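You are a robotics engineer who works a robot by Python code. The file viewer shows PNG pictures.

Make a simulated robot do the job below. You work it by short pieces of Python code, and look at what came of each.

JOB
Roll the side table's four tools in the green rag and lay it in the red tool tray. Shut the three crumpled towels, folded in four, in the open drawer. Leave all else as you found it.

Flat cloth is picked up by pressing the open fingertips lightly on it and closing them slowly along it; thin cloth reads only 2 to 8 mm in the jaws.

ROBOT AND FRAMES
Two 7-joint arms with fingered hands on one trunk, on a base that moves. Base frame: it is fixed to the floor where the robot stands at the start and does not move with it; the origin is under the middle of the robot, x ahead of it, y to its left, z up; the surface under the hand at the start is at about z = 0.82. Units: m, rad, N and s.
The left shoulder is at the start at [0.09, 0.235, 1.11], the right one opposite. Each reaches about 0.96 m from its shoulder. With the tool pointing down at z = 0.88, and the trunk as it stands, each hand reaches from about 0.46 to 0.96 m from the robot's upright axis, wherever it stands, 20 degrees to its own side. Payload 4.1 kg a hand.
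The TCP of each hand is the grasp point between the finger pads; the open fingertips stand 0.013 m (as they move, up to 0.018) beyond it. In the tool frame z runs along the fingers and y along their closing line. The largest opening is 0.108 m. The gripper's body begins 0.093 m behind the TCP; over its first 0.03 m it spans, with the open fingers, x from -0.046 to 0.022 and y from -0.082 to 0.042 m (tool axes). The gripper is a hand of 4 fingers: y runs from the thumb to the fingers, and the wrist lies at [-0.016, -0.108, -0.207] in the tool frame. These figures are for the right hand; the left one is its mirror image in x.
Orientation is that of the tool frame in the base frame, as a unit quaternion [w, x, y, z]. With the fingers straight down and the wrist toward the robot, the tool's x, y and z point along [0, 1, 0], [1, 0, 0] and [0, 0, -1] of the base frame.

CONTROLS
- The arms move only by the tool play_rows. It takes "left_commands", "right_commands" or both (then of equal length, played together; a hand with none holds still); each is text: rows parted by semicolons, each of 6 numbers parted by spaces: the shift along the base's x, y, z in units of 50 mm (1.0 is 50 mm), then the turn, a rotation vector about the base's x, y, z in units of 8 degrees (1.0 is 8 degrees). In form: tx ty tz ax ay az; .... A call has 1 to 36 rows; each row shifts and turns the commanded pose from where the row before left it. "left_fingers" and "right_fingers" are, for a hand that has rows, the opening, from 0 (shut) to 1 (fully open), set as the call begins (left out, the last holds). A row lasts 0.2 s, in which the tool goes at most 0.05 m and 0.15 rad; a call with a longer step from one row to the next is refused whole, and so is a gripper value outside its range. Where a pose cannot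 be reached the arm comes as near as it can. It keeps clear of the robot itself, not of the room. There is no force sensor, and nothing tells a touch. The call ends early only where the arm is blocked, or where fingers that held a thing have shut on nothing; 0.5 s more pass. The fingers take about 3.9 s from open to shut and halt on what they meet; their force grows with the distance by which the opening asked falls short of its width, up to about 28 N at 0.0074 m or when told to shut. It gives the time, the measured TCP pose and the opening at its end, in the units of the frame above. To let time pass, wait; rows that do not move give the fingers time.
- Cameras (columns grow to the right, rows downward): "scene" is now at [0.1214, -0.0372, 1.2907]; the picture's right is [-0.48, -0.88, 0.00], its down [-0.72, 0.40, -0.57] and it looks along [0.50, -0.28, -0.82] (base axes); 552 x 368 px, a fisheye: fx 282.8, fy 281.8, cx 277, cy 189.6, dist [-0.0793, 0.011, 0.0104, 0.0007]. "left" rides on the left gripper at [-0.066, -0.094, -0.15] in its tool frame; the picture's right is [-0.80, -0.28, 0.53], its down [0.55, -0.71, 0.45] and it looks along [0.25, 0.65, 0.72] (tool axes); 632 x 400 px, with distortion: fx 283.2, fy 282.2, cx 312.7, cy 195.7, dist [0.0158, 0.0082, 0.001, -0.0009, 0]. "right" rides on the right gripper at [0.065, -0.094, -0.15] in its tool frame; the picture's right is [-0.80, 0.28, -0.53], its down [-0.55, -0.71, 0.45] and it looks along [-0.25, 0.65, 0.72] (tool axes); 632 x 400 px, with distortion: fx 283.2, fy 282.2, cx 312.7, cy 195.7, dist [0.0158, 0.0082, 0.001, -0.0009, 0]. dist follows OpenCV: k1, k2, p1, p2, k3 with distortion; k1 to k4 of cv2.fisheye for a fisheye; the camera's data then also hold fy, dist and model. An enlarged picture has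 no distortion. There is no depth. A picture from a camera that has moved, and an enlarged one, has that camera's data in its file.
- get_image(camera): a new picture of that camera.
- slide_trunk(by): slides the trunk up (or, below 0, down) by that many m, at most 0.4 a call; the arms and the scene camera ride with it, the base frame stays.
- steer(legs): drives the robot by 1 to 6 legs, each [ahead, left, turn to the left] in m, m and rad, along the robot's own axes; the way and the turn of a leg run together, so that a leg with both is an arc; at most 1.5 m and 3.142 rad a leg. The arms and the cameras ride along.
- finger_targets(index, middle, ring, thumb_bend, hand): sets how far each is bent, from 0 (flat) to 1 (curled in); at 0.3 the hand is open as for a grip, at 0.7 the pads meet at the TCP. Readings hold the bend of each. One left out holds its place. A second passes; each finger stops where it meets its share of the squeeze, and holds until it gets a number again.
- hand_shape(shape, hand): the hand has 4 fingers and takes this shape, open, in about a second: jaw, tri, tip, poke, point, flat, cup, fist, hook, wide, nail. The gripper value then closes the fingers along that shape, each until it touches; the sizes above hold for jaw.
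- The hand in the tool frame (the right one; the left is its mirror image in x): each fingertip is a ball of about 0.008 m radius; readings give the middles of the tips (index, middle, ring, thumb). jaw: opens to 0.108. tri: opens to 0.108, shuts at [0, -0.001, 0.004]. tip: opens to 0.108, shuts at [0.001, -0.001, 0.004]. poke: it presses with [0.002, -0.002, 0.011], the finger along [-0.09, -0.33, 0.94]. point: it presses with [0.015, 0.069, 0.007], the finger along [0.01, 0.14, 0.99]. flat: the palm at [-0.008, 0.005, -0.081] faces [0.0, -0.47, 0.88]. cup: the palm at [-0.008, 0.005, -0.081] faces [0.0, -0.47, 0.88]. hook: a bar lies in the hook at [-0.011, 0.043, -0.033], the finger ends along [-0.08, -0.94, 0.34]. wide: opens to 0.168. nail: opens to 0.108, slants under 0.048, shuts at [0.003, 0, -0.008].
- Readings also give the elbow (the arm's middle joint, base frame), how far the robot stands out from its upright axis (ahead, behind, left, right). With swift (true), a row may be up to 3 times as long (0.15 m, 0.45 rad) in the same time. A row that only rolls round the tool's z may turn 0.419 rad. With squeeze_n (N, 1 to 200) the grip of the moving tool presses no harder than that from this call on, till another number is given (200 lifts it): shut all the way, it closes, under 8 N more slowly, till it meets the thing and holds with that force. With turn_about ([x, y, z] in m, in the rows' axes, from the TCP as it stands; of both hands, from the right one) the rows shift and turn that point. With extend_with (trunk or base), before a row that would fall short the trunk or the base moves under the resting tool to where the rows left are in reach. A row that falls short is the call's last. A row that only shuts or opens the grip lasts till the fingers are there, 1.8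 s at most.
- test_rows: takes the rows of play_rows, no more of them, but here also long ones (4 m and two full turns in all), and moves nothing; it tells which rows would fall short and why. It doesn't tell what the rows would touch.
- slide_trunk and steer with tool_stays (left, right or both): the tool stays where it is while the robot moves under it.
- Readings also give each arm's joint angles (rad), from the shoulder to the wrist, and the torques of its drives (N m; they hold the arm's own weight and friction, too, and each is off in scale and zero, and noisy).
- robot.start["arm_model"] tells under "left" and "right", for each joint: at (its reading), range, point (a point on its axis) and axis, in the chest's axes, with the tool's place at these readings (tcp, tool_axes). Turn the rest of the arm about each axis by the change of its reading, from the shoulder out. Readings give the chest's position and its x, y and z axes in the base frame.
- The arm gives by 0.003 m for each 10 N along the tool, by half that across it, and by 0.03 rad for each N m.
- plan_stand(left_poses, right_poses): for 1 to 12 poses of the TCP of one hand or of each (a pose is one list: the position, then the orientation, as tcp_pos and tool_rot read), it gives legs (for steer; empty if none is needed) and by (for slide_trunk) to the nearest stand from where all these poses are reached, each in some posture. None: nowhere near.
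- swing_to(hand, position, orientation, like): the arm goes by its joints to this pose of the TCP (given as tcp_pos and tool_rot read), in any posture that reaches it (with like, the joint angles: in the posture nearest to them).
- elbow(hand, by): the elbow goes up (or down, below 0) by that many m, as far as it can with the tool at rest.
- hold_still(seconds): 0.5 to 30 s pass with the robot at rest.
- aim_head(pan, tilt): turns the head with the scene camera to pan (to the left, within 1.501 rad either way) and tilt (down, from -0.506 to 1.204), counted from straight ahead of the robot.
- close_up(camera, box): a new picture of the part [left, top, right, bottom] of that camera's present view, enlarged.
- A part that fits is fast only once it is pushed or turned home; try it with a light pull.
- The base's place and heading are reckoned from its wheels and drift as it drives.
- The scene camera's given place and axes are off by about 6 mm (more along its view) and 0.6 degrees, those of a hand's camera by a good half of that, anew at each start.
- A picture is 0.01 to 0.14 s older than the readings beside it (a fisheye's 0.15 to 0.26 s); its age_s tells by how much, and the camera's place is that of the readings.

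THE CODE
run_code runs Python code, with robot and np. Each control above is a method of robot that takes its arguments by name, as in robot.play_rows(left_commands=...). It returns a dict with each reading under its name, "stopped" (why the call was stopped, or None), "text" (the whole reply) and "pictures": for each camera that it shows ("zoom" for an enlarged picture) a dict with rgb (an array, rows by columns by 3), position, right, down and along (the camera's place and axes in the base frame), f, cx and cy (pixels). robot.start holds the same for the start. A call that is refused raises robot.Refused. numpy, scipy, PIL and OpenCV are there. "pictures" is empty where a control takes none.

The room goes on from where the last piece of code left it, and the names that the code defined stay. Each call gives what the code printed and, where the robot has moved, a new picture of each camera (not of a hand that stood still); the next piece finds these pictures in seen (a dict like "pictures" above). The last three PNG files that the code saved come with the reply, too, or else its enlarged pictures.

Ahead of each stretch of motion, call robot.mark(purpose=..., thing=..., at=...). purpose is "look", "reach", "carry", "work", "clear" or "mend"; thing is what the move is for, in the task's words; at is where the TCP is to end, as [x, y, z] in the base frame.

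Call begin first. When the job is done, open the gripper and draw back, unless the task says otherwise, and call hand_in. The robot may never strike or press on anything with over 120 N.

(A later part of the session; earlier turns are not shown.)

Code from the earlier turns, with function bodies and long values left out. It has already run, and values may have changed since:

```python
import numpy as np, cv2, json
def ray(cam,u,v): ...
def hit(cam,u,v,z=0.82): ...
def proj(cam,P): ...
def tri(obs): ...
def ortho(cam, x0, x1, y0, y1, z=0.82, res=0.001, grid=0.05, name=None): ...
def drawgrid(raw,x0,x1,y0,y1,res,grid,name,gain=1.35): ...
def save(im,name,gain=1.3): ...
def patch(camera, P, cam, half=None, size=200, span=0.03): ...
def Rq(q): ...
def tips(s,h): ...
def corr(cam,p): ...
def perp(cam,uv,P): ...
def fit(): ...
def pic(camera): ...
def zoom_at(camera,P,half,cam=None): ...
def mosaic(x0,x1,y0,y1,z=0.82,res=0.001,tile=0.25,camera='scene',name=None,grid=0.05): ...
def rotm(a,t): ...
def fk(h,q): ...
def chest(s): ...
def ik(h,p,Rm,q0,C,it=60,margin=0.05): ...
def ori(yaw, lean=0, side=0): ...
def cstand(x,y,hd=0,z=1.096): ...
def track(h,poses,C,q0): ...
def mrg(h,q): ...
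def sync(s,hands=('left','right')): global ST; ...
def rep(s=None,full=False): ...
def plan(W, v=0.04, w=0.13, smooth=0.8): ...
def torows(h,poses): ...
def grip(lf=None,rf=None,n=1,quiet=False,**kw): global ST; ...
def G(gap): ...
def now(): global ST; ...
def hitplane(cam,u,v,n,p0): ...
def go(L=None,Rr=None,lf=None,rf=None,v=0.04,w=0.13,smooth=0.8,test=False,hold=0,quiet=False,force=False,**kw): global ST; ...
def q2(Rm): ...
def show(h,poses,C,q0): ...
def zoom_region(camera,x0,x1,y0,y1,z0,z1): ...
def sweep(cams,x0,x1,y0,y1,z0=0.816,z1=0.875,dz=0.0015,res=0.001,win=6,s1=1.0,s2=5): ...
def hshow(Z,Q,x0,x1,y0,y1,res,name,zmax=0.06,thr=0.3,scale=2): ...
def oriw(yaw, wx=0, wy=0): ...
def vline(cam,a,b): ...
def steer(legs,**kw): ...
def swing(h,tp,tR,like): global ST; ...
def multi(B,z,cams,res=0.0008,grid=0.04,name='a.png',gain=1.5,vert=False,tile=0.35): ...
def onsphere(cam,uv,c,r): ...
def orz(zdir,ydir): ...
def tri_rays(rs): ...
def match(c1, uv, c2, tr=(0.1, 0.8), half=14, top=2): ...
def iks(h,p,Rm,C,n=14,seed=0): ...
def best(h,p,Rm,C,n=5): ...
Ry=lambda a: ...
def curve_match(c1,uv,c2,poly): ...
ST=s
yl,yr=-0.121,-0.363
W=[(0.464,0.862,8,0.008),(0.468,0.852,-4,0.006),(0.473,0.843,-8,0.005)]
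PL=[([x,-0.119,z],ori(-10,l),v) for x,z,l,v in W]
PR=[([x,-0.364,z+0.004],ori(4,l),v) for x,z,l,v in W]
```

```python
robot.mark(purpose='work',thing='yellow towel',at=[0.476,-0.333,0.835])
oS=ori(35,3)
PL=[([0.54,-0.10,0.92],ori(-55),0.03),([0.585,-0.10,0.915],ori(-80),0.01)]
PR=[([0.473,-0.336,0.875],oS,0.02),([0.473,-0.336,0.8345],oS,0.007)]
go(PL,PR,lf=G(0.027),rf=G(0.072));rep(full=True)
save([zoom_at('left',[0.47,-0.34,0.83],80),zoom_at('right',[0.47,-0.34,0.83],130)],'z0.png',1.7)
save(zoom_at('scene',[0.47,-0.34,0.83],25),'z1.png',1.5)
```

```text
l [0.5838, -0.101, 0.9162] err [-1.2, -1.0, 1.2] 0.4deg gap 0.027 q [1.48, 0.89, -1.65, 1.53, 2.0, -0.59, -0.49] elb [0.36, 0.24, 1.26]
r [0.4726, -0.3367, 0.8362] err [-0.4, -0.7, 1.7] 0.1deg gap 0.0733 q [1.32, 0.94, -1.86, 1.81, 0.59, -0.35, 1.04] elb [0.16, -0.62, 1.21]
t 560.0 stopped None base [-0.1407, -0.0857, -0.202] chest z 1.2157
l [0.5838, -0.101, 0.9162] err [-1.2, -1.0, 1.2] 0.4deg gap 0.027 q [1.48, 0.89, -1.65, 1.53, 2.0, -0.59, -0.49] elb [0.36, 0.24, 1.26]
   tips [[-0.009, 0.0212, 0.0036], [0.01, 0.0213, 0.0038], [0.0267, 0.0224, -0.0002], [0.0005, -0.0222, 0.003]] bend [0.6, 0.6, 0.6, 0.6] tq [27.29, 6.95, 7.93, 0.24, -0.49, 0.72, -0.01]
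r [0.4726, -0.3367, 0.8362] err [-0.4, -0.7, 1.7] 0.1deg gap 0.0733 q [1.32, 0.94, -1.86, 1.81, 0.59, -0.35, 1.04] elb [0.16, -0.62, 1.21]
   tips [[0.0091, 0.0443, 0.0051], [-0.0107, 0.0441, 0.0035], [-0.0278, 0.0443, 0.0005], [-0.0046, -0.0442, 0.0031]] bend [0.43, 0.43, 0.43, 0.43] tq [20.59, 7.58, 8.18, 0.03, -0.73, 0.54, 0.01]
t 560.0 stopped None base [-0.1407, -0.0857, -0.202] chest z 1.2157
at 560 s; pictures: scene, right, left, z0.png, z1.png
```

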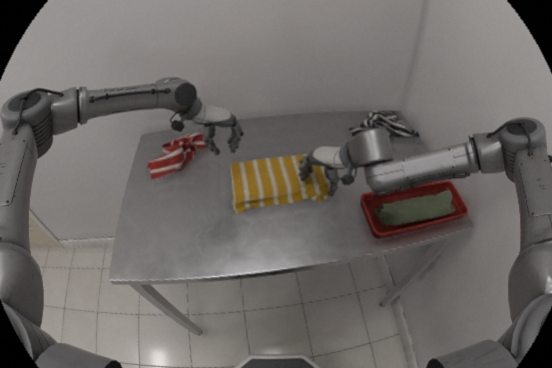

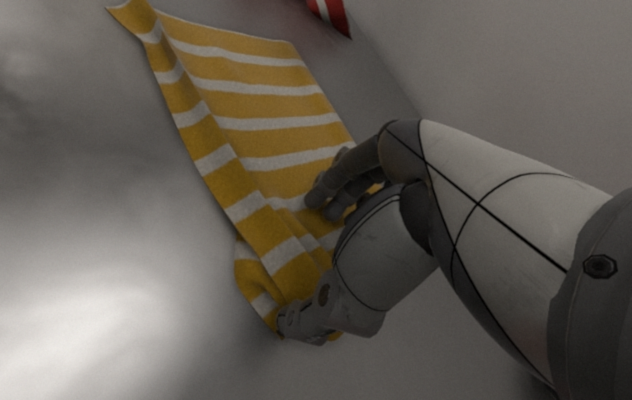

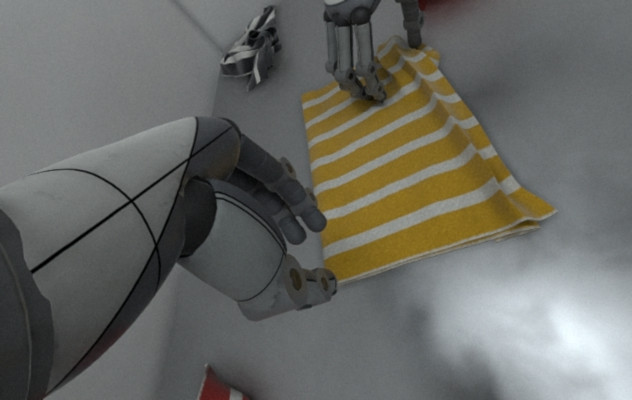

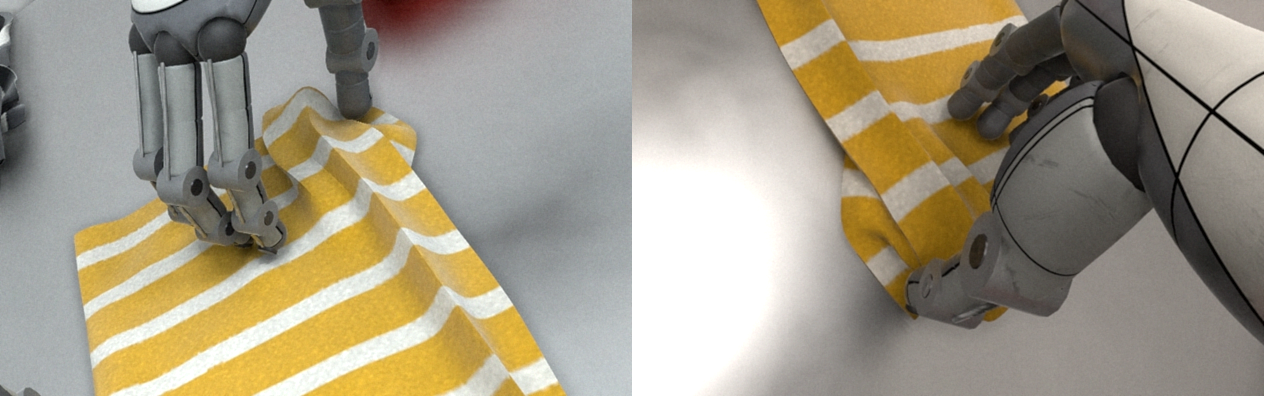

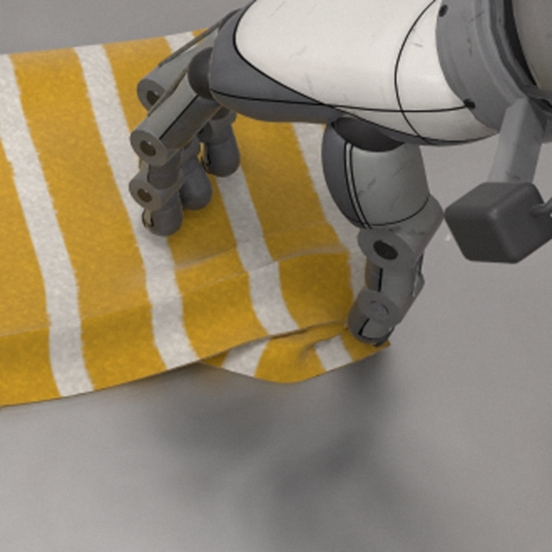

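```python
d=np.array([np.cos(np.radians(35)),np.sin(np.radians(35)),0])
p=np.array([0.473,-0.336,0.8338])-0.014*d
go(None,[(p,ori(35,3.5),0.003)],rf=G(0.104),hold=1);rep(full=True)
save([zoom_at('left',[0.47,-0.34,0.83],80),zoom_at('right',[0.47,-0.34,0.83],130)],'z0.png',1.7)
save(zoom_at('scene',[0.47,-0.34,0.83],25),'z1.png',1.5)
```

```text
l [0.5842, -0.1008, 0.916] err [-0.8, -0.8, 1.0] 0.4deg gap 0.027 q [1.48, 0.89, -1.65, 1.53, 2.0, -0.59, -0.49] elb [0.36, 0.24, 1.26]
r [0.4612, -0.3441, 0.8353] err [-0.3, -0.1, 1.5] 0.1deg gap 0.1064 q [1.29, 0.98, -1.84, 1.84, 0.55, -0.36, 1.05] elb [0.15, -0.63, 1.2]
t 562.3 stopped None base [-0.1407, -0.0857, -0.202] chest z 1.2157
l [0.5842, -0.1008, 0.916] err [-0.8, -0.8, 1.0] 0.4deg gap 0.027 q [1.48, 0.89, -1.65, 1.53, 2.0, -0.59, -0.49] elb [0.36, 0.24, 1.26]
   tips [[-0.009, 0.0212, 0.0036], [0.01, 0.0213, 0.0038], [0.0267, 0.0224, -0.0002], [0.0005, -0.0222, 0.003]] bend [0.6, 0.6, 0.6, 0.6] tq [27.51, 6.58, 8.03, 0.55, -0.38, 0.62, 0.03]
r [0.4612, -0.3441, 0.8353] err [-0.3, -0.1, 1.5] 0.1deg gap 0.1064 q [1.29, 0.98, -1.84, 1.84, 0.55, -0.36, 1.05] elb [0.15, -0.63, 1.2]
   tips [[0.0092, 0.0602, 0.0036], [-0.0107, 0.0591, 0.0052], [-0.0275, 0.0609, -0.0001], [-0.0073, -0.0588, 0.0023]] bend [0.31, 0.32, 0.32, 0.14] tq [19.94, 7.6, 7.81, 0.59, -0.59, 0.46, 0.06]
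t 562.3 stopped None base [-0.1407, -0.0857, -0.202] chest z 1.2157
at 562 s; pictures: scene, right, z0.png, z1.png
```

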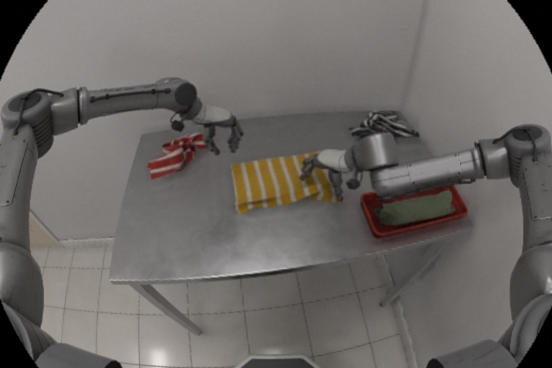

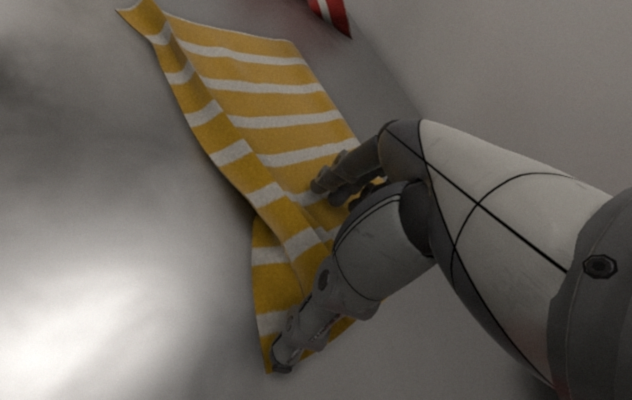

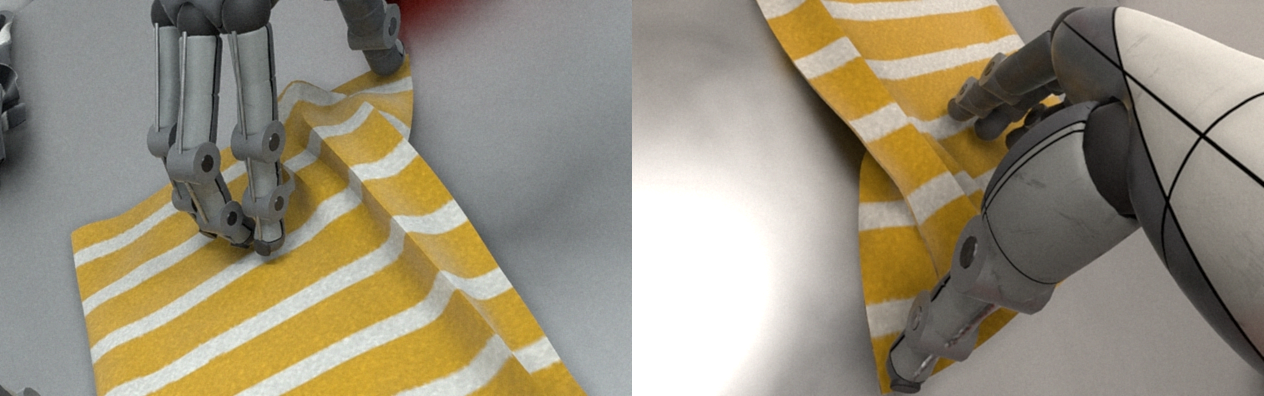

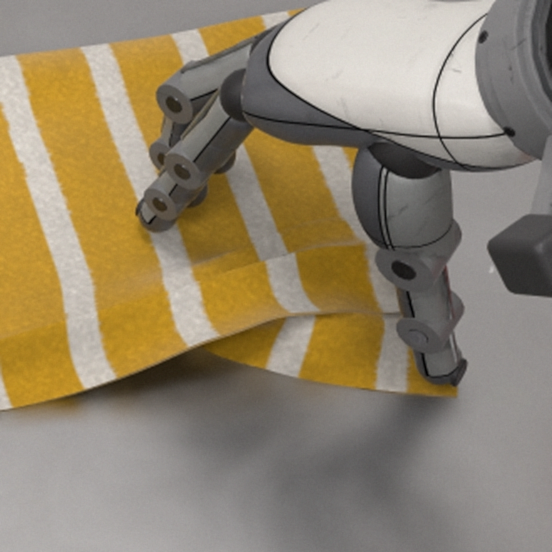

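```python
go(None,[([0.463,-0.342,0.865],ori(35,3),0.012),([0.475,-0.35,0.885],ori(25,2),0.012)],rf=G(0.10))
multi((0.39,0.66,-0.44,-0.07),0.828,['scene','left'],res=0.0006,grid=0.02,name='a.png',gain=1.4)
save([zoom_at('left',[0.47,-0.34,0.83],80),zoom_at('right',[0.47,-0.32,0.83],130)],'z0.png',1.7)
```

```text
l [0.5844, -0.1008, 0.9158] err [-0.6, -0.8, 0.8] 0.4deg gap 0.027 q [1.48, 0.89, -1.65, 1.53, 2.0, -0.59, -0.49] elb [0.36, 0.24, 1.26]
r [0.4746, -0.3505, 0.8865] err [-0.4, -0.5, 1.5] 0.3deg gap 0.1018 q [1.4, 1.01, -1.84, 1.92, 0.63, -0.51, 1.18] elb [0.15, -0.62, 1.24]
t 564.0 stopped None base [-0.1407, -0.0857, -0.202] chest z 1.2159
at 564 s; pictures: scene, right, a.png, z0.png
```

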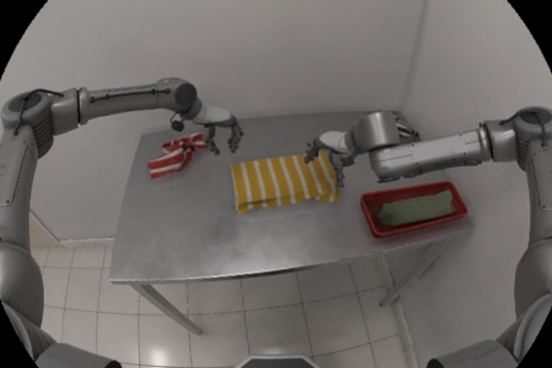

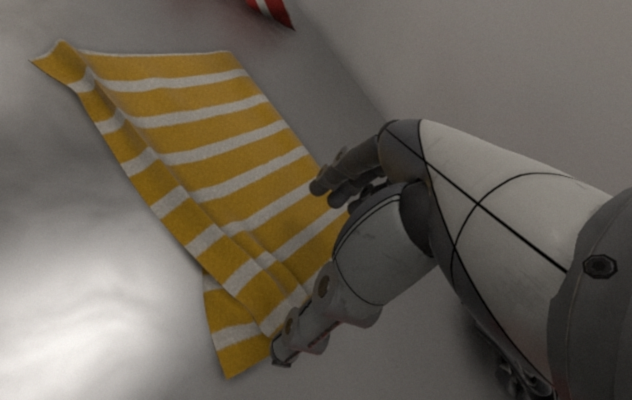

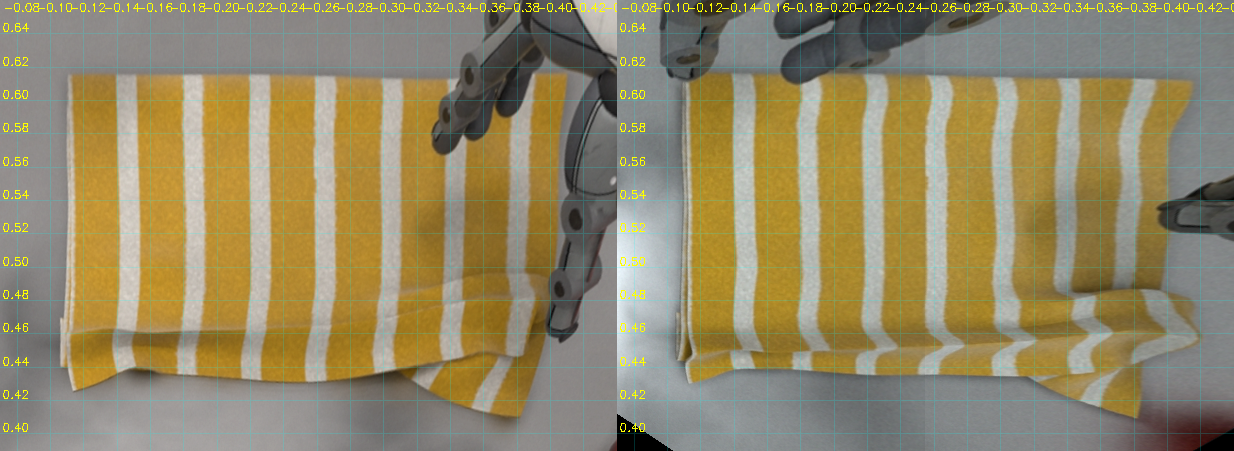

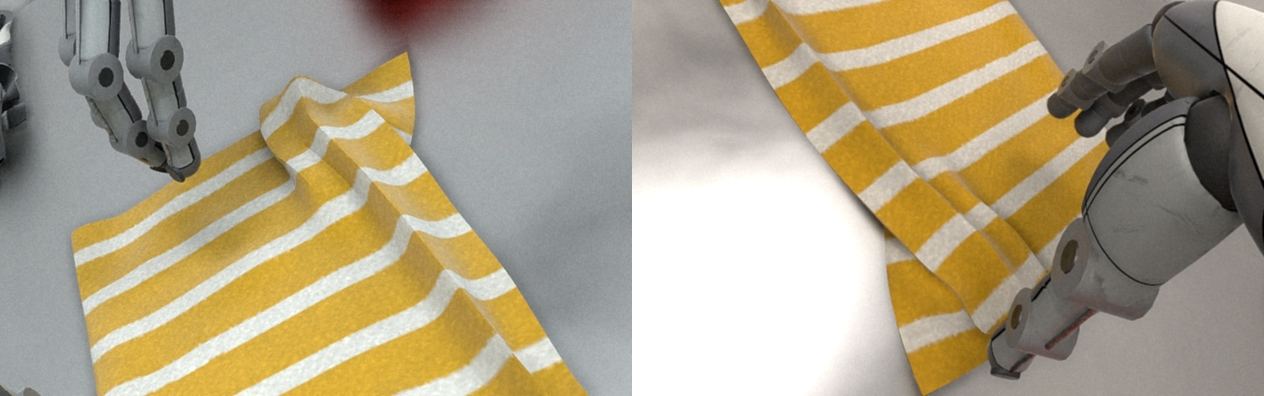

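```python
oS=ori(10,2);d=np.array([np.cos(np.radians(10)),np.sin(np.radians(10)),0])
p=np.array([0.4915,-0.355,0.8358])
go(None,[(p+[0,0,0.03],oS,0.008),(p,oS,0.006)],rf=G(0.072),quiet=True);rep(full=True)
save([zoom_at('left',[0.47,-0.34,0.83],80),zoom_at('right',[0.47,-0.34,0.83],130)],'z0.png',1.7)
go(None,[(p-0.014*d,oS,0.003)],rf=G(0.10),hold=1);rep(full=True)
save([zoom_at('left',[0.47,-0.34,0.83],80),zoom_at('right',[0.47,-0.34,0.83],130)],'z1.png',1.7)
```

```text
l [0.5843, -0.1008, 0.9161] err [-0.7, -0.8, 1.1] 0.4deg gap 0.027 q [1.48, 0.89, -1.65, 1.53, 2.0, -0.59, -0.49] elb [0.36, 0.24, 1.26]
   tips [[-0.009, 0.0212, 0.0036], [0.01, 0.0213, 0.0038], [0.0267, 0.0224, -0.0002], [0.0005, -0.0222, 0.003]] bend [0.6, 0.6, 0.6, 0.6] tq [27.01, 6.69, 7.95, 0.31, -0.46, 0.69, -0.01]
r [0.4914, -0.3552, 0.8373] err [-0.1, -0.2, 1.5] 0.5deg gap 0.0718 q [1.25, 0.92, -1.75, 1.83, 0.47, -0.7, 1.45] elb [0.16, -0.61, 1.18]
   tips [[0.0092, 0.0442, 0.0041], [-0.0101, 0.0438, 0.0045], [-0.0277, 0.0445, 0.0004], [-0.0045, -0.0436, 0.003]] bend [0.43, 0.43, 0.43, 0.44] tq [20.54, 7.94, 9.39, 0.83, -1.13, 0.08, 0.06]
t 566.5 stopped None base [-0.1407, -0.0857, -0.202] chest z 1.2157
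l [0.5842, -0.1009, 0.9159] err [-0.8, -0.9, 0.9] 0.4deg gap 0.027 q [1.48, 0.89, -1.65, 1.53, 2.0, -0.59, -0.49] elb [0.36, 0.24, 1.26]
r [0.4772, -0.358, 0.8374] err [-0.5, -0.6, 1.6] 0.5deg gap 0.1003 q [1.24, 0.94, -1.75, 1.87, 0.44, -0.72, 1.46] elb [0.15, -0.62, 1.18]
t 569.0 stopped None base [-0.1407, -0.0857, -0.202] chest z 1.2156
l [0.5842, -0.1009, 0.9159] err [-0.8, -0.9, 0.9] 0.4deg gap 0.027 q [1.48, 0.89, -1.65, 1.53, 2.0, -0.59, -0.49] elb [0.36, 0.24, 1.26]
   tips [[-0.009, 0.0212, 0.0036], [0.01, 0.0213, 0.0038], [0.0267, 0.0224, -0.0002], [0.0005, -0.0222, 0.003]] bend [0.6, 0.6, 0.6, 0.6] tq [27.52, 6.66, 7.97, 0.46, -0.39, 0.64, 0.02]
r [0.4772, -0.358, 0.8374] err [-0.5, -0.6, 1.6] 0.5deg gap 0.1003 q [1.24, 0.94, -1.75, 1.87, 0.44, -0.72, 1.46] elb [0.15, -0.62, 1.18]
   tips [[0.0089, 0.0577, 0.0042], [-0.0106, 0.0566, 0.0039], [-0.0278, 0.0576, 0.0013], [-0.007, -0.0565, 0.0024]] bend [0.33, 0.33, 0.33, 0.33] tq [20.81, 8.28, 8.46, 0.78, -1.0, 0.24, 0.03]
t 569.0 stopped None base [-0.1407, -0.0857, -0.202] chest z 1.2156
at 569 s; pictures: scene, right, z0.png, z1.png
```

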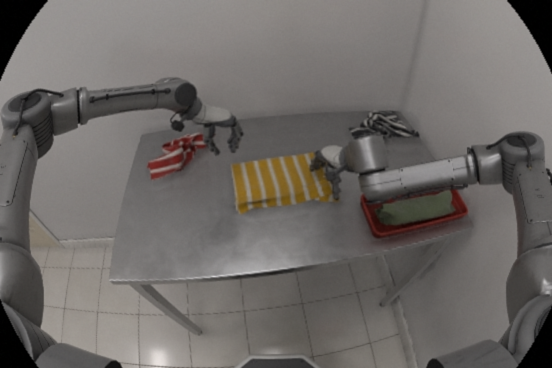

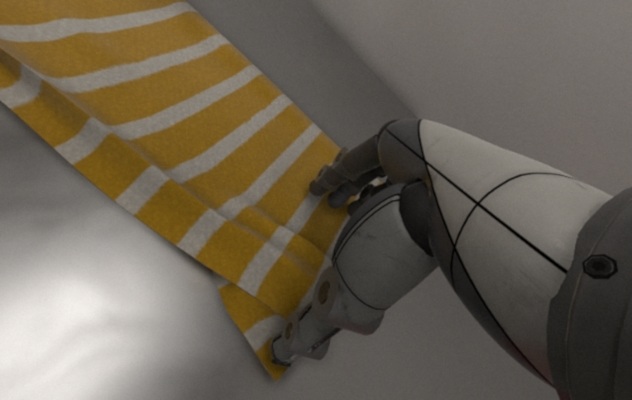

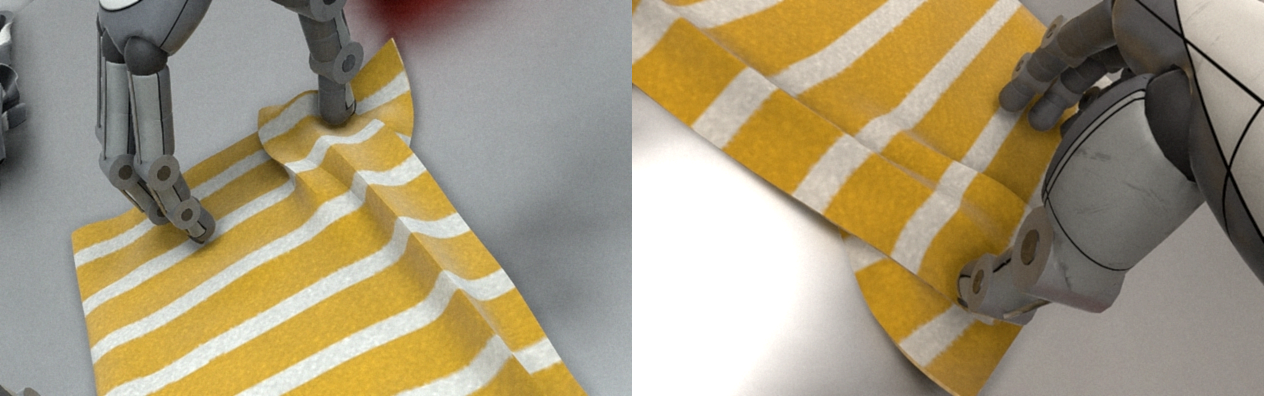

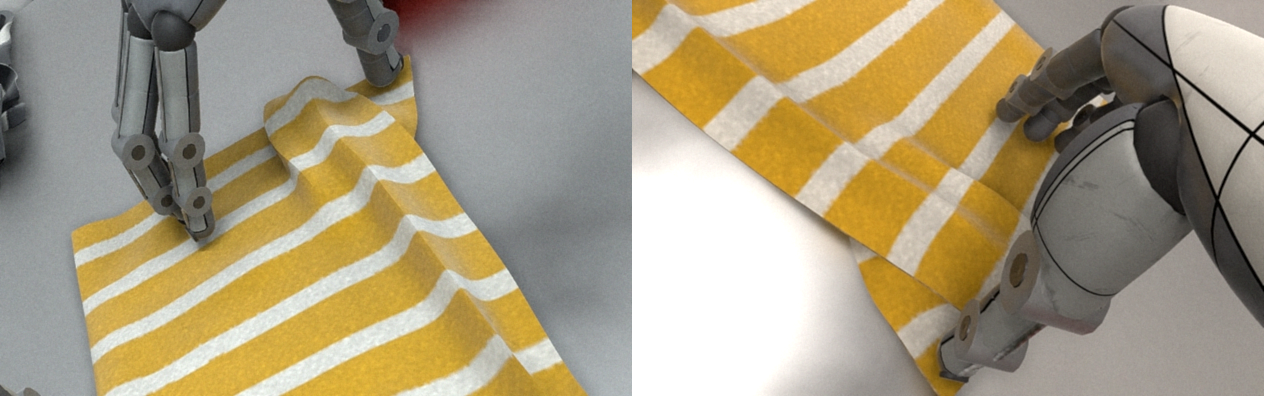

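```python
C=chest(ST)
for yawL,yawR in ((-85,85),(-70,70)):
    oL=ori(yawL);oR=ori(yawR)
    PL=[([0.596,-0.142,0.835],oL),([0.56,-0.14,0.98],oL),([0.50,0.10,1.11],oL),([0.50,-0.07,0.95],oL),([0.50,0.07,0.845],oL)]
    PR=[([0.46,-0.25,0.89],ori(50)),([0.462,-0.14,0.835],oR),([0.426,-0.14,0.98],oR),([0.366,0.10,1.11],oR),([0.366,-0.07,0.95],oR),([0.366,0.07,0.845],oR)]
    show('left',PL,C,ST['left_joint angles']);show('right',PR,C,ST['right_joint angles'])
```

```text
l [ 0.6  -0.14  0.84] err 0.000 [ 1.33  0.67 -1.53  1.24  2.01 -0.67 -0.72] elb [0.37 0.18 1.18]
l [ 0.56 -0.14  0.98] err 0.000 [ 1.54  0.88 -1.55  1.58  1.98 -0.72 -0.44] elb [0.36 0.23 1.28]
l [0.5  0.1  1.11] err 0.000 [ 1.54  1.49 -1.36  1.85  2.24 -1.03 -0.7 ] elb [0.23 0.41 1.34]
l [ 0.5  -0.07  0.95] err 0.000 [ 1.43  1.09 -1.55  1.9   1.79 -0.64 -0.32] elb [0.33 0.31 1.27]
l [0.5  0.07 0.84] err 0.000 [ 1.15  1.24 -1.49  1.8   1.95 -0.61 -0.78] elb [0.28 0.38 1.22]
r [ 0.46 -0.25  0.89] err 0.000 [ 1.63  0.81 -2.05  1.87  0.91 -0.25  0.84] elb [ 0.21 -0.55  1.29]
r [ 0.46 -0.14  0.84] err 0.000 [ 1.75  0.35 -2.42  1.43  0.57  0.42  1.01] elb [ 0.28 -0.4   1.28]
r [ 0.43 -0.14  0.98] err 0.000 [ 2.04  0.53 -2.39  1.71  0.46  0.43  1.2 ] elb [ 0.24 -0.42  1.41]
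r [0.37 0.1  1.11] err 0.000 [ 2.4   0.19 -2.22  1.58  0.57  0.47  1.64] elb [ 0.19 -0.24  1.49]
r [ 0.37 -0.07  0.95] err 0.000 [ 1.97  0.48 -2.24  1.85  0.34  0.18  1.34] elb [ 0.25 -0.4   1.38]
r [0.37 0.07 0.84] err 0.000 [ 1.81  0.07 -2.19  1.51  0.43  0.09  1.37] elb [ 0.28 -0.28  1.27]
l [ 0.6  -0.14  0.84] err 0.000 [ 1.45  0.7  -1.82  1.41  1.8  -0.37 -0.16] elb [0.37 0.18 1.22]
l [ 0.56 -0.14  0.98] err 0.000 [ 1.69  0.89 -1.83  1.72  1.75 -0.46  0.07] elb [0.35 0.22 1.33]
l [0.5  0.1  1.11] err 0.000 [ 1.73  1.54 -1.63  1.98  2.11 -0.83 -0.39] elb [0.21 0.41 1.37]
l [ 0.5  -0.07  0.95] err 0.000 [ 1.57  1.11 -1.82  2.    1.38 -0.43  0.3 ] elb [0.32 0.31 1.3 ]
l [0.5  0.07 0.84] err 0.000 [ 1.36  1.26 -1.88  1.92  1.61 -0.28 -0.2 ] elb [0.29 0.37 1.26]
r [ 0.46 -0.25  0.89] err 0.000 [ 1.63  0.81 -2.05  1.87  0.91 -0.25  0.84] elb [ 0.21 -0.55  1.29]
r [ 0.46 -0.14  0.84] err 0.000 [ 1.75  0.41 -2.29  1.64  1.12  0.09  0.64] elb [ 0.27 -0.41  1.29]
r [ 0.43 -0.14  0.98] err 0.000 [ 2.11  0.52 -2.38  1.92  1.15  0.17  0.78] elb [ 0.22 -0.4   1.43]
r [0.37 0.1  1.11] err 0.000 [ 2.6   0.1  -2.31  1.76  1.2   0.35  1.38] elb [ 0.13 -0.19  1.52]
r [ 0.37 -0.07  0.95] err 0.000 [ 1.83  0.57 -1.99  2.04  0.9  -0.29  0.92] elb [ 0.25 -0.45  1.34]
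r [0.37 0.07 0.84] err 0.000 [ 1.6   0.17 -1.89  1.68  0.83 -0.43  0.95] elb [ 0.28 -0.33  1.21]
at 569 s; pictures: none, as the robot has not moved
```

```python
robot.mark(purpose='reach',thing='yellow towel',at=[0.53,-0.142,0.835])
oL=ori(-87);oR=ori(85)
PL=[([0.585,-0.101,0.915],ori(-80)),([0.592,-0.125,0.90],ori(-85),0.02),([0.595,-0.143,0.875],oL,0.02)]
PR=[([0.475,-0.35,0.875],ori(14,2),0.02),([0.468,-0.24,0.895],ori(52),0.04),([0.463,-0.143,0.875],oR,0.03)]
go(PL,PR,lf=G(0.03),rf=G(0.03))
multi((0.40,0.65,-0.22,-0.06),0.826,['scene','left','right'],res=0.0005,grid=0.02,name='a.png',gain=1.5)
```

```text
l [0.5934, -0.1446, 0.8757] err [-1.6, -1.6, 0.7] 0.5deg gap 0.0304 q [1.41, 0.72, -1.57, 1.32, 2.06, -0.69, -0.7] elb [0.37, 0.19, 1.22]
r [0.4625, -0.1437, 0.8765] err [-0.5, -0.7, 1.5] 0.1deg gap 0.0293 q [1.91, 0.34, -2.51, 1.55, 0.82, 0.47, 0.86] elb [0.27, -0.37, 1.34]
t 573.0 stopped None base [-0.1407, -0.0857, -0.202] chest z 1.2155
at 573 s; pictures: scene, right, left, a.png
```

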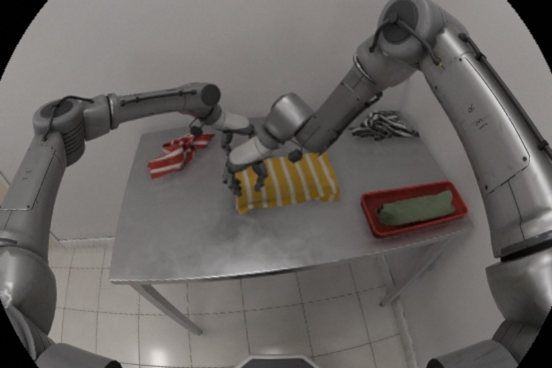

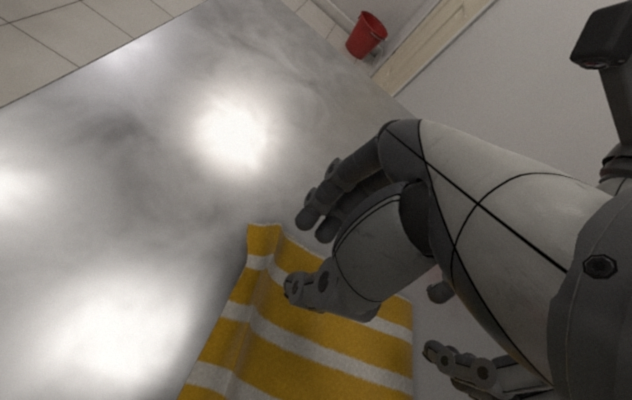

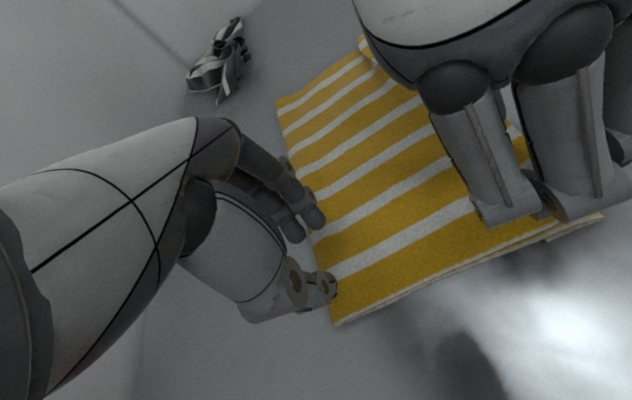

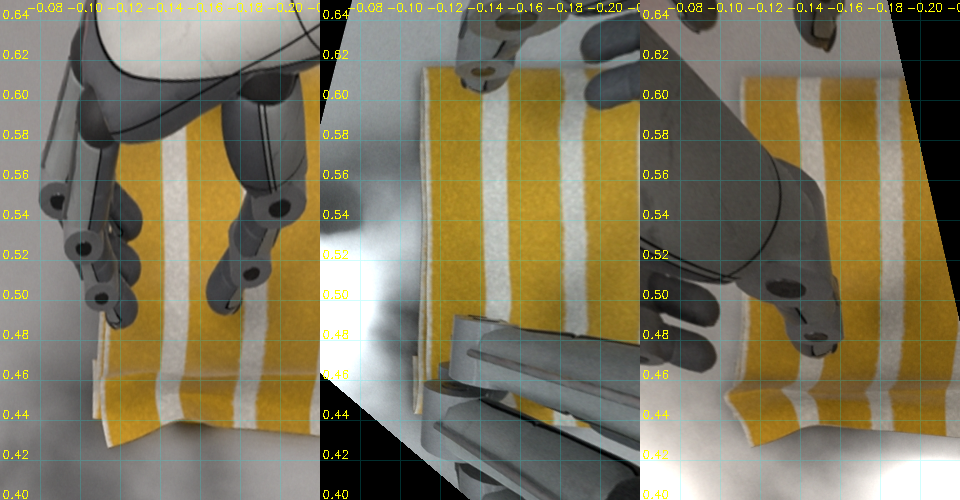

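```python
go([([0.596,-0.142,0.8335],oL,0.008)],[([0.463,-0.1425,0.8335],oR,0.008)],quiet=True);rep(full=True)
robot.mark(purpose='work',thing='yellow towel',at=[0.53,-0.145,0.89])
grip(0,0,n=4,squeeze_n=15)
go([([0.596,-0.144,0.86],oL,0.007),([0.592,-0.148,0.89],oL,0.012)],[([0.463,-0.1445,0.86],oR,0.007),([0.459,-0.148,0.89],oR,0.012)])
save([zoom_at('left',[0.50,-0.14,0.87],130),zoom_at('right',[0.47,-0.14,0.87],130)],'z0.png',1.7)
save(zoom_at('scene',[0.50,-0.2,0.86],50),'z1.png',1.5)
```

```text
l [0.5944, -0.1439, 0.8349] err [-1.6, -1.9, 1.4] 0.5deg gap 0.0304 q [1.34, 0.67, -1.54, 1.24, 2.04, -0.68, -0.76] elb [0.37, 0.18, 1.18]
   tips [[-0.0088, 0.023, 0.0038], [0.0103, 0.0218, 0.0046], [0.0267, 0.0223, 0.0005], [0.0011, -0.024, 0.0037]] bend [0.59, 0.59, 0.59, 0.59] tq [28.97, 6.62, 6.91, 1.29, -0.18, 0.4, 0.02]
r [0.4624, -0.1434, 0.8364] err [-0.6, -0.9, 2.9] 0.1deg gap 0.0293 q [1.78, 0.35, -2.44, 1.47, 0.67, 0.42, 0.93] elb [0.27, -0.39, 1.3]
   tips [[0.0091, 0.0219, 0.0039], [-0.0093, 0.0224, 0.004], [-0.0284, 0.0228, 0.0022], [-0.0008, -0.0241, 0.0024]] bend [0.59, 0.59, 0.59, 0.59] tq [21.57, 8.75, 3.67, -3.38, 0.14, 0.19, 0.04]
t 575.1 stopped None base [-0.1407, -0.0857, -0.202] chest z 1.2159
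l [0.5944, -0.1439, 0.8351] err [-1.6, -1.9, 1.6] 0.5deg gap 0.0 q [1.34, 0.67, -1.54, 1.25, 2.04, -0.68, -0.75] elb [0.37, 0.18, 1.18]
   tips [[-0.0084, 0.0027, 0.0047], [0.0106, -0.0014, 0.0033], [0.0271, 0.0003, 0.0001], [-0.0017, -0.0049, 0.0036]] bend [0.69, 0.72, 0.72, 0.7] tq [28.41, 7.03, 6.99, 1.43, -0.19, 0.45, 0.0]
r [0.4625, -0.1437, 0.836] err [-0.5, -1.2, 2.5] 0.1deg gap 0.0 q [1.78, 0.35, -2.45, 1.47, 0.67, 0.42, 0.93] elb [0.27, -0.39, 1.3]
   tips [[0.0109, 0.0024, 0.0048], [-0.0104, -0.0008, 0.0023], [-0.0279, 0.0006, 0.0008], [0.0018, -0.0008, 0.003]] bend [0.69, 0.72, 0.71, 0.7] tq [22.76, 8.3, 4.23, -3.18, 0.2, 0.36, 0.05]
t 578.2 stopped None base [-0.1407, -0.0857, -0.202] chest z 1.2159
l [0.5902, -0.1497, 0.8909] err [-1.8, -1.7, 0.9] 0.4deg gap 0.0 q [1.43, 0.73, -1.57, 1.35, 2.05, -0.69, -0.67] elb [0.37, 0.19, 1.23]
r [0.4581, -0.149, 0.892] err [-0.9, -1.0, 2.0] 0.1deg gap 0.0 q [1.9, 0.41, -2.46, 1.57, 0.65, 0.44, 0.98] elb [0.26, -0.4, 1.34]
t 580.3 stopped None base [-0.1407, -0.0857, -0.202] chest z 1.2155
at 581 s; pictures: scene, right, left, z0.png, z1.png
```

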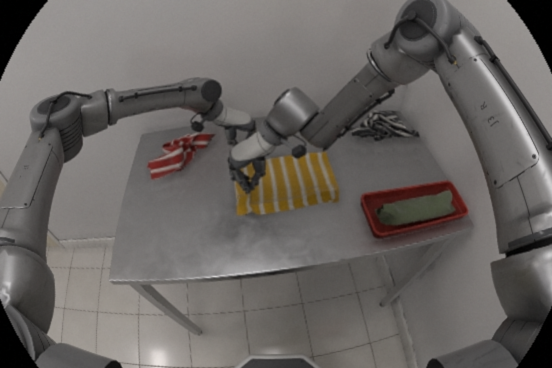

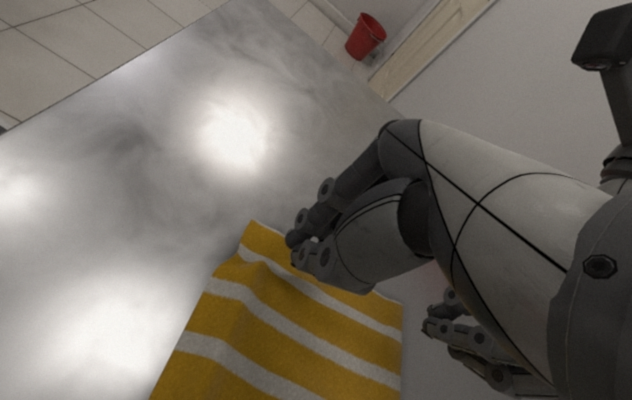

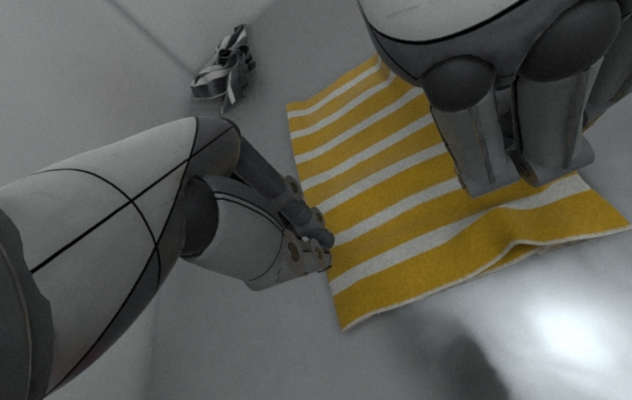

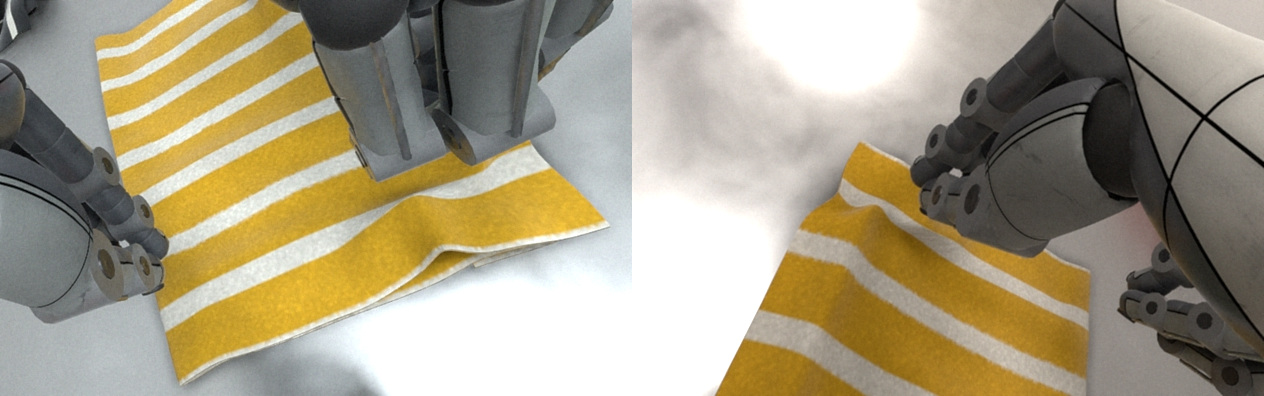

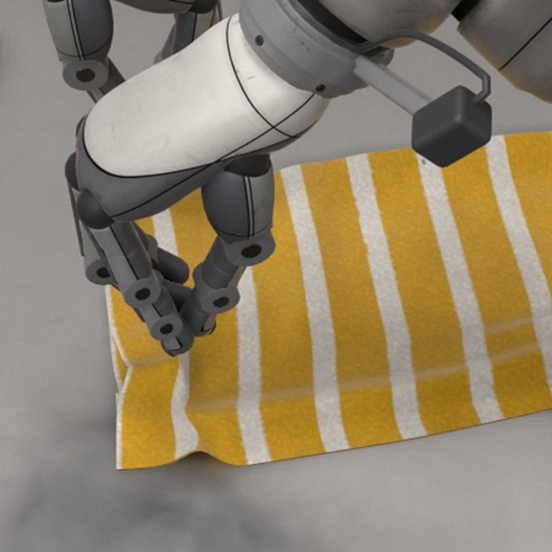

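```python
robot.mark(purpose='reach',thing='yellow towel',at=[0.525,-0.26,0.87])
PL=[([0.56,-0.04,0.93],ori(-70),0.035),([0.48,0.08,0.98],ori(-45),0.035)]
PR=[([0.49,-0.21,0.895],ori(87),0.02),([0.523,-0.26,0.885],ori(89),0.015)]
go(PL,PR,lf=G(0.03),rf=G(0.07))
multi((0.39,0.66,-0.44,-0.07),0.826,['scene','left'],res=0.0006,grid=0.02,name='a.png',gain=1.4)
multi((0.39,0.66,-0.44,-0.07),0.826,['right'],res=0.0006,grid=0.02,name='b.png',gain=1.6)
```

```text
l [0.4787, 0.0792, 0.9813] err [-1.3, -0.8, 1.3] 0.5deg gap 0.0289 q [1.62, 1.51, -1.99, 2.25, 0.92, -0.47, 0.87] elb [0.22, 0.42, 1.34]
r [0.523, -0.2607, 0.8864] err [0.0, -0.7, 1.4] 0.3deg gap 0.0684 q [1.63, 0.55, -2.26, 1.07, 0.04, 0.84, 1.28] elb [0.26, -0.47, 1.26]
t 583.1 stopped None base [-0.1407, -0.0857, -0.202] chest z 1.2162
at 583 s; pictures: scene, right, left, a.png, b.png
```

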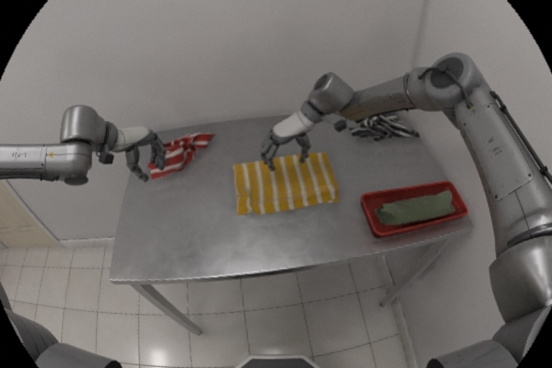

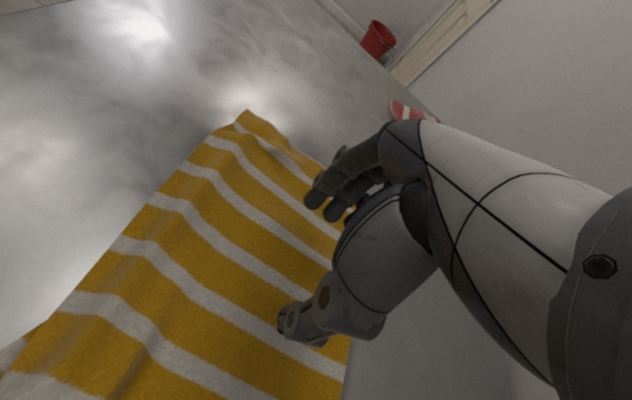

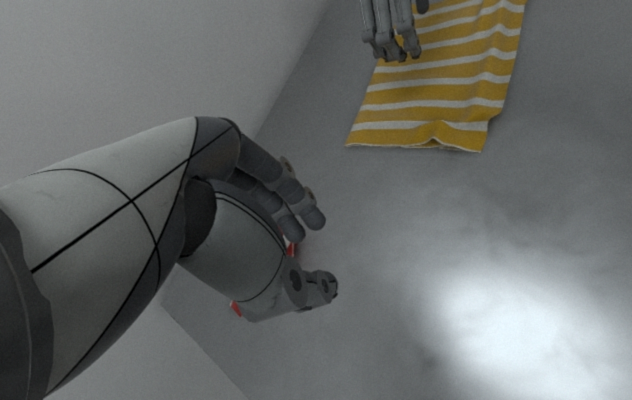

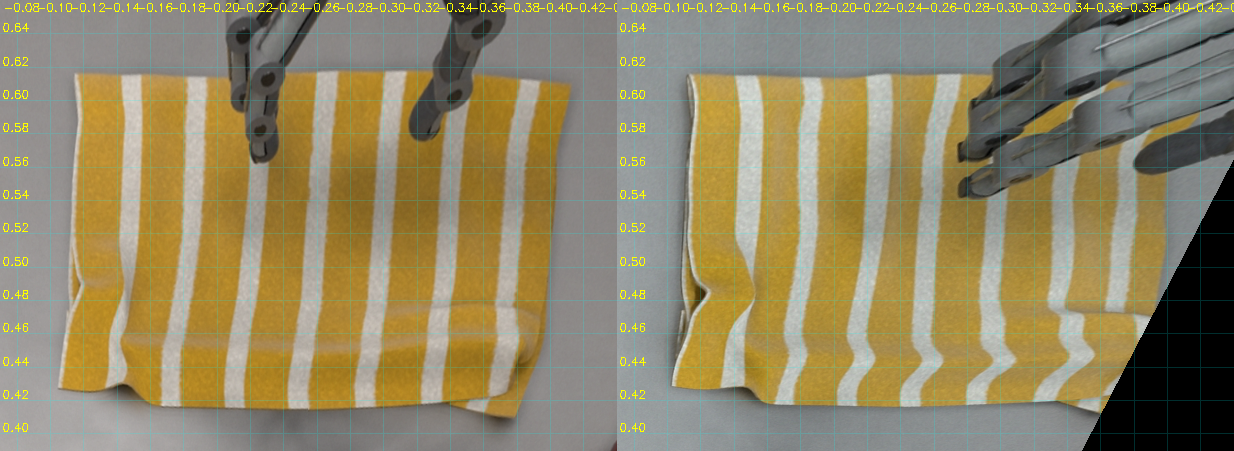

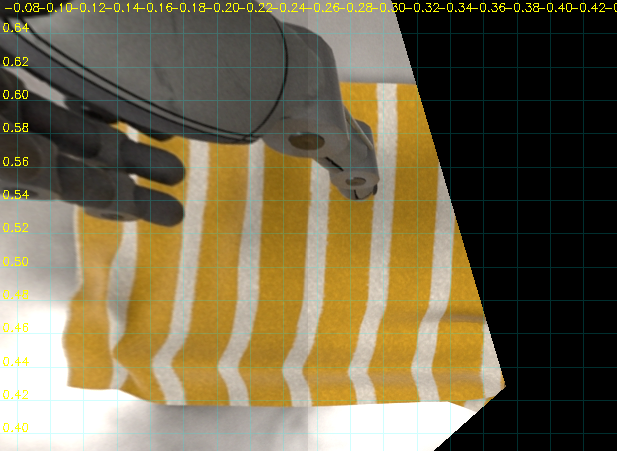

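```python
oR=ori(85,1.2)
go(None,[([0.512,-0.255,0.86],oR,0.012),([0.512,-0.255,0.833],oR,0.007)],quiet=True);rep(full=True)
robot.mark(purpose='work',thing='yellow towel',at=[0.512,-0.255,0.833])
grip(None,0,n=14,squeeze_n=15)
save([zoom_at('left',[0.51,-0.255,0.84],100),zoom_at('right',[0.49,-0.255,0.84],150)],'z0.png',1.7)
save(zoom_at('scene',[0.51,-0.255,0.85],50),'z1.png',1.5)
```

```text
l [0.4785, 0.0792, 0.9813] err [-1.5, -0.8, 1.3] 0.4deg gap 0.0289 q [1.62, 1.51, -1.99, 2.25, 0.93, -0.47, 0.87] elb [0.22, 0.42, 1.34]
   tips [[-0.0073, 0.0232, 0.004], [0.0104, 0.0229, 0.0042], [0.0274, 0.0234, 0.0001], [0.0015, -0.0231, 0.0023]] bend [0.59, 0.59, 0.59, 0.6] tq [18.19, 3.21, 7.06, 1.47, -0.75, 0.54, 0.03]
r [0.5113, -0.2558, 0.8349] err [-0.7, -0.8, 1.9] 0.2deg gap 0.0684 q [1.52, 0.55, -2.19, 1.09, -0.02, 0.73, 1.31] elb [0.25, -0.49, 1.22]
   tips [[0.0088, 0.0419, 0.0042], [-0.0104, 0.0429, 0.0054], [-0.0275, 0.0425, 0.0], [-0.0055, -0.0429, 0.0016]] bend [0.45, 0.44, 0.44, 0.45] tq [24.99, 8.12, 6.37, -3.1, 0.78, 0.19, 0.06]
t 585.0 stopped None base [-0.1407, -0.0857, -0.202] chest z 1.2145
l [0.4783, 0.0792, 0.9815] err [-1.7, -0.8, 1.5] 0.4deg gap 0.0289 q [1.62, 1.51, -1.99, 2.25, 0.93, -0.47, 0.87] elb [0.22, 0.42, 1.34]
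   tips [[-0.0073, 0.0232, 0.004], [0.0104, 0.0229, 0.0042], [0.0274, 0.0234, 0.0001], [0.0015, -0.0231, 0.0023]] bend [0.59, 0.59, 0.59, 0.6] tq [18.13, 3.18, 7.11, 1.5, -0.73, 0.51, 0.05]
r [0.5114, -0.256, 0.836] err [-0.6, -1.0, 3.0] 0.2deg gap 0.0 q [1.52, 0.55, -2.19, 1.09, -0.02, 0.73, 1.31] elb [0.25, -0.48, 1.22]
   tips [[0.009, 0.0019, 0.0032], [-0.0095, 0.0052, 0.0049], [-0.0277, 0.0007, 0.0014], [-0.0004, -0.0123, 0.0035]] bend [0.7, 0.7, 0.71, 0.7] tq [23.26, 7.52, 5.13, -3.13, 0.63, 0.06, 0.06]
t 590.9 stopped None base [-0.1407, -0.0857, -0.202] chest z 1.2145
at 591 s; pictures: scene, right, z0.png, z1.png
```

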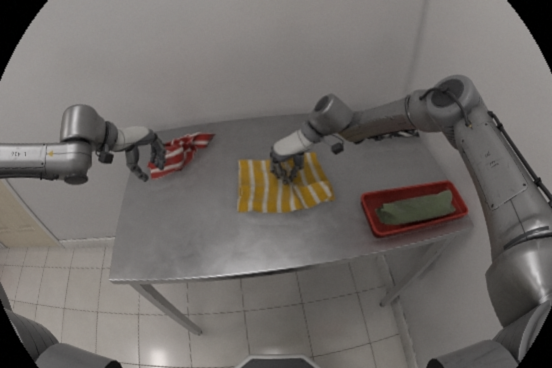

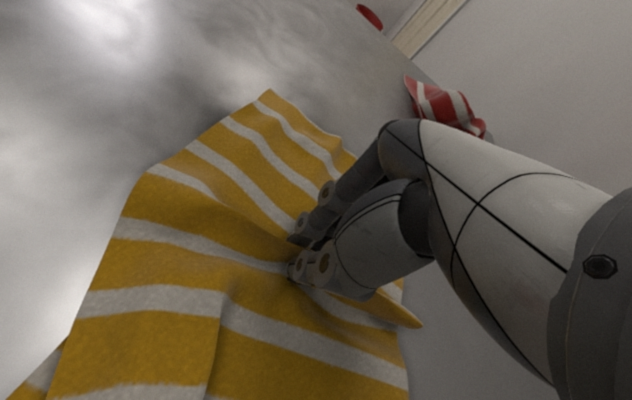

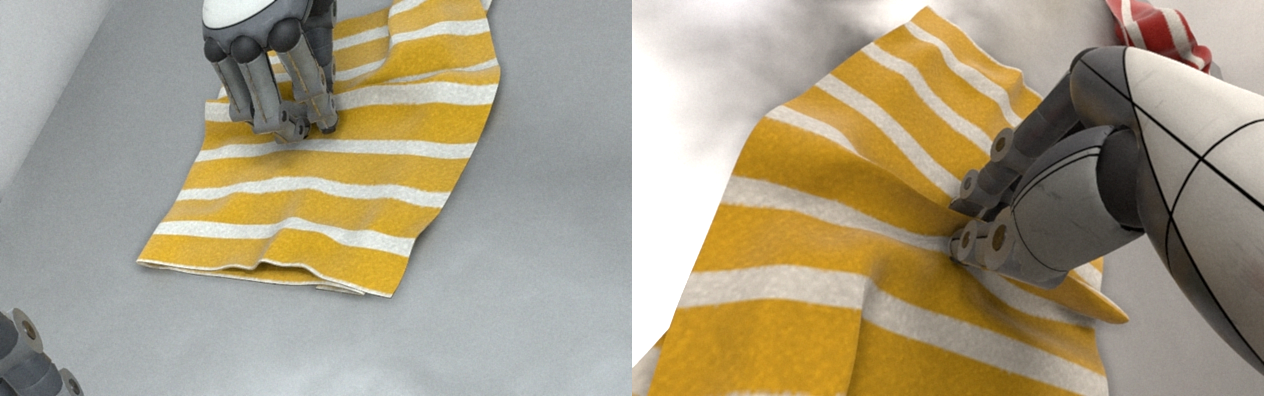

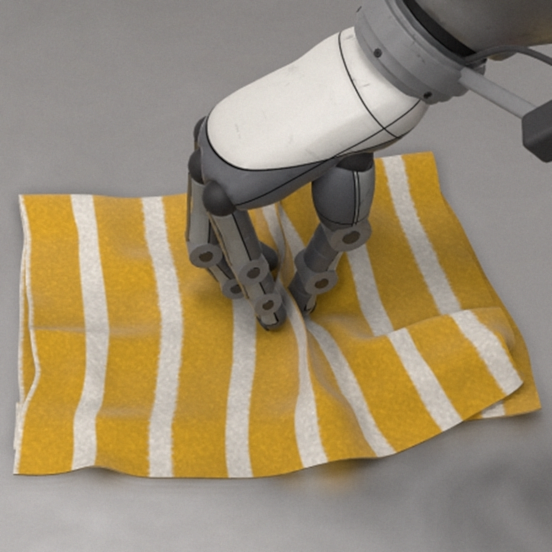

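```python
go(None,[([0.512,-0.255,0.87],oR,0.008),([0.512,-0.255,0.93],oR,0.012)]);rep(full=True)
save([zoom_at('left',[0.51,-0.255,0.87],100),zoom_at('right',[0.49,-0.255,0.87],170)],'z0.png',1.7)
save(zoom_at('scene',[0.51,-0.255,0.87],50),'z1.png',1.5)
```

```text
l [0.4785, 0.0791, 0.9813] err [-1.5, -0.9, 1.3] 0.4deg gap 0.0289 q [1.62, 1.51, -1.99, 2.25, 0.93, -0.47, 0.87] elb [0.22, 0.42, 1.34]
r [0.5117, -0.2555, 0.9308] err [-0.3, -0.5, 0.8] 0.2deg gap 0.0 q [1.69, 0.64, -2.19, 1.21, -0.05, 0.78, 1.42] elb [0.24, -0.5, 1.29]
t 593.8 stopped None base [-0.1407, -0.0857, -0.202] chest z 1.2145
l [0.4785, 0.0791, 0.9813] err [-1.5, -0.9, 1.3] 0.4deg gap 0.0289 q [1.62, 1.51, -1.99, 2.25, 0.93, -0.47, 0.87] elb [0.22, 0.42, 1.34]
   tips [[-0.0073, 0.0232, 0.004], [0.0104, 0.0229, 0.0042], [0.0274, 0.0234, 0.0001], [0.0015, -0.0231, 0.0023]] bend [0.59, 0.59, 0.59, 0.6] tq [18.08, 3.23, 7.25, 1.47, -0.74, 0.47, 0.01]
r [0.5117, -0.2555, 0.9308] err [-0.3, -0.5, 0.8] 0.2deg gap 0.0 q [1.69, 0.64, -2.19, 1.21, -0.05, 0.78, 1.42] elb [0.24, -0.5, 1.29]
   tips [[0.009, 0.0019, 0.0032], [-0.0095, 0.0052, 0.0049], [-0.0277, 0.0007, 0.0014], [-0.0004, -0.0123, 0.0035]] bend [0.7, 0.7, 0.71, 0.7] tq [25.15, 8.33, 6.7, -3.7, 1.06, 0.22, 0.0]
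t 593.8 stopped None base [-0.1407, -0.0857, -0.202] chest z 1.2145
at 594 s; pictures: scene, right, z0.png, z1.png
```

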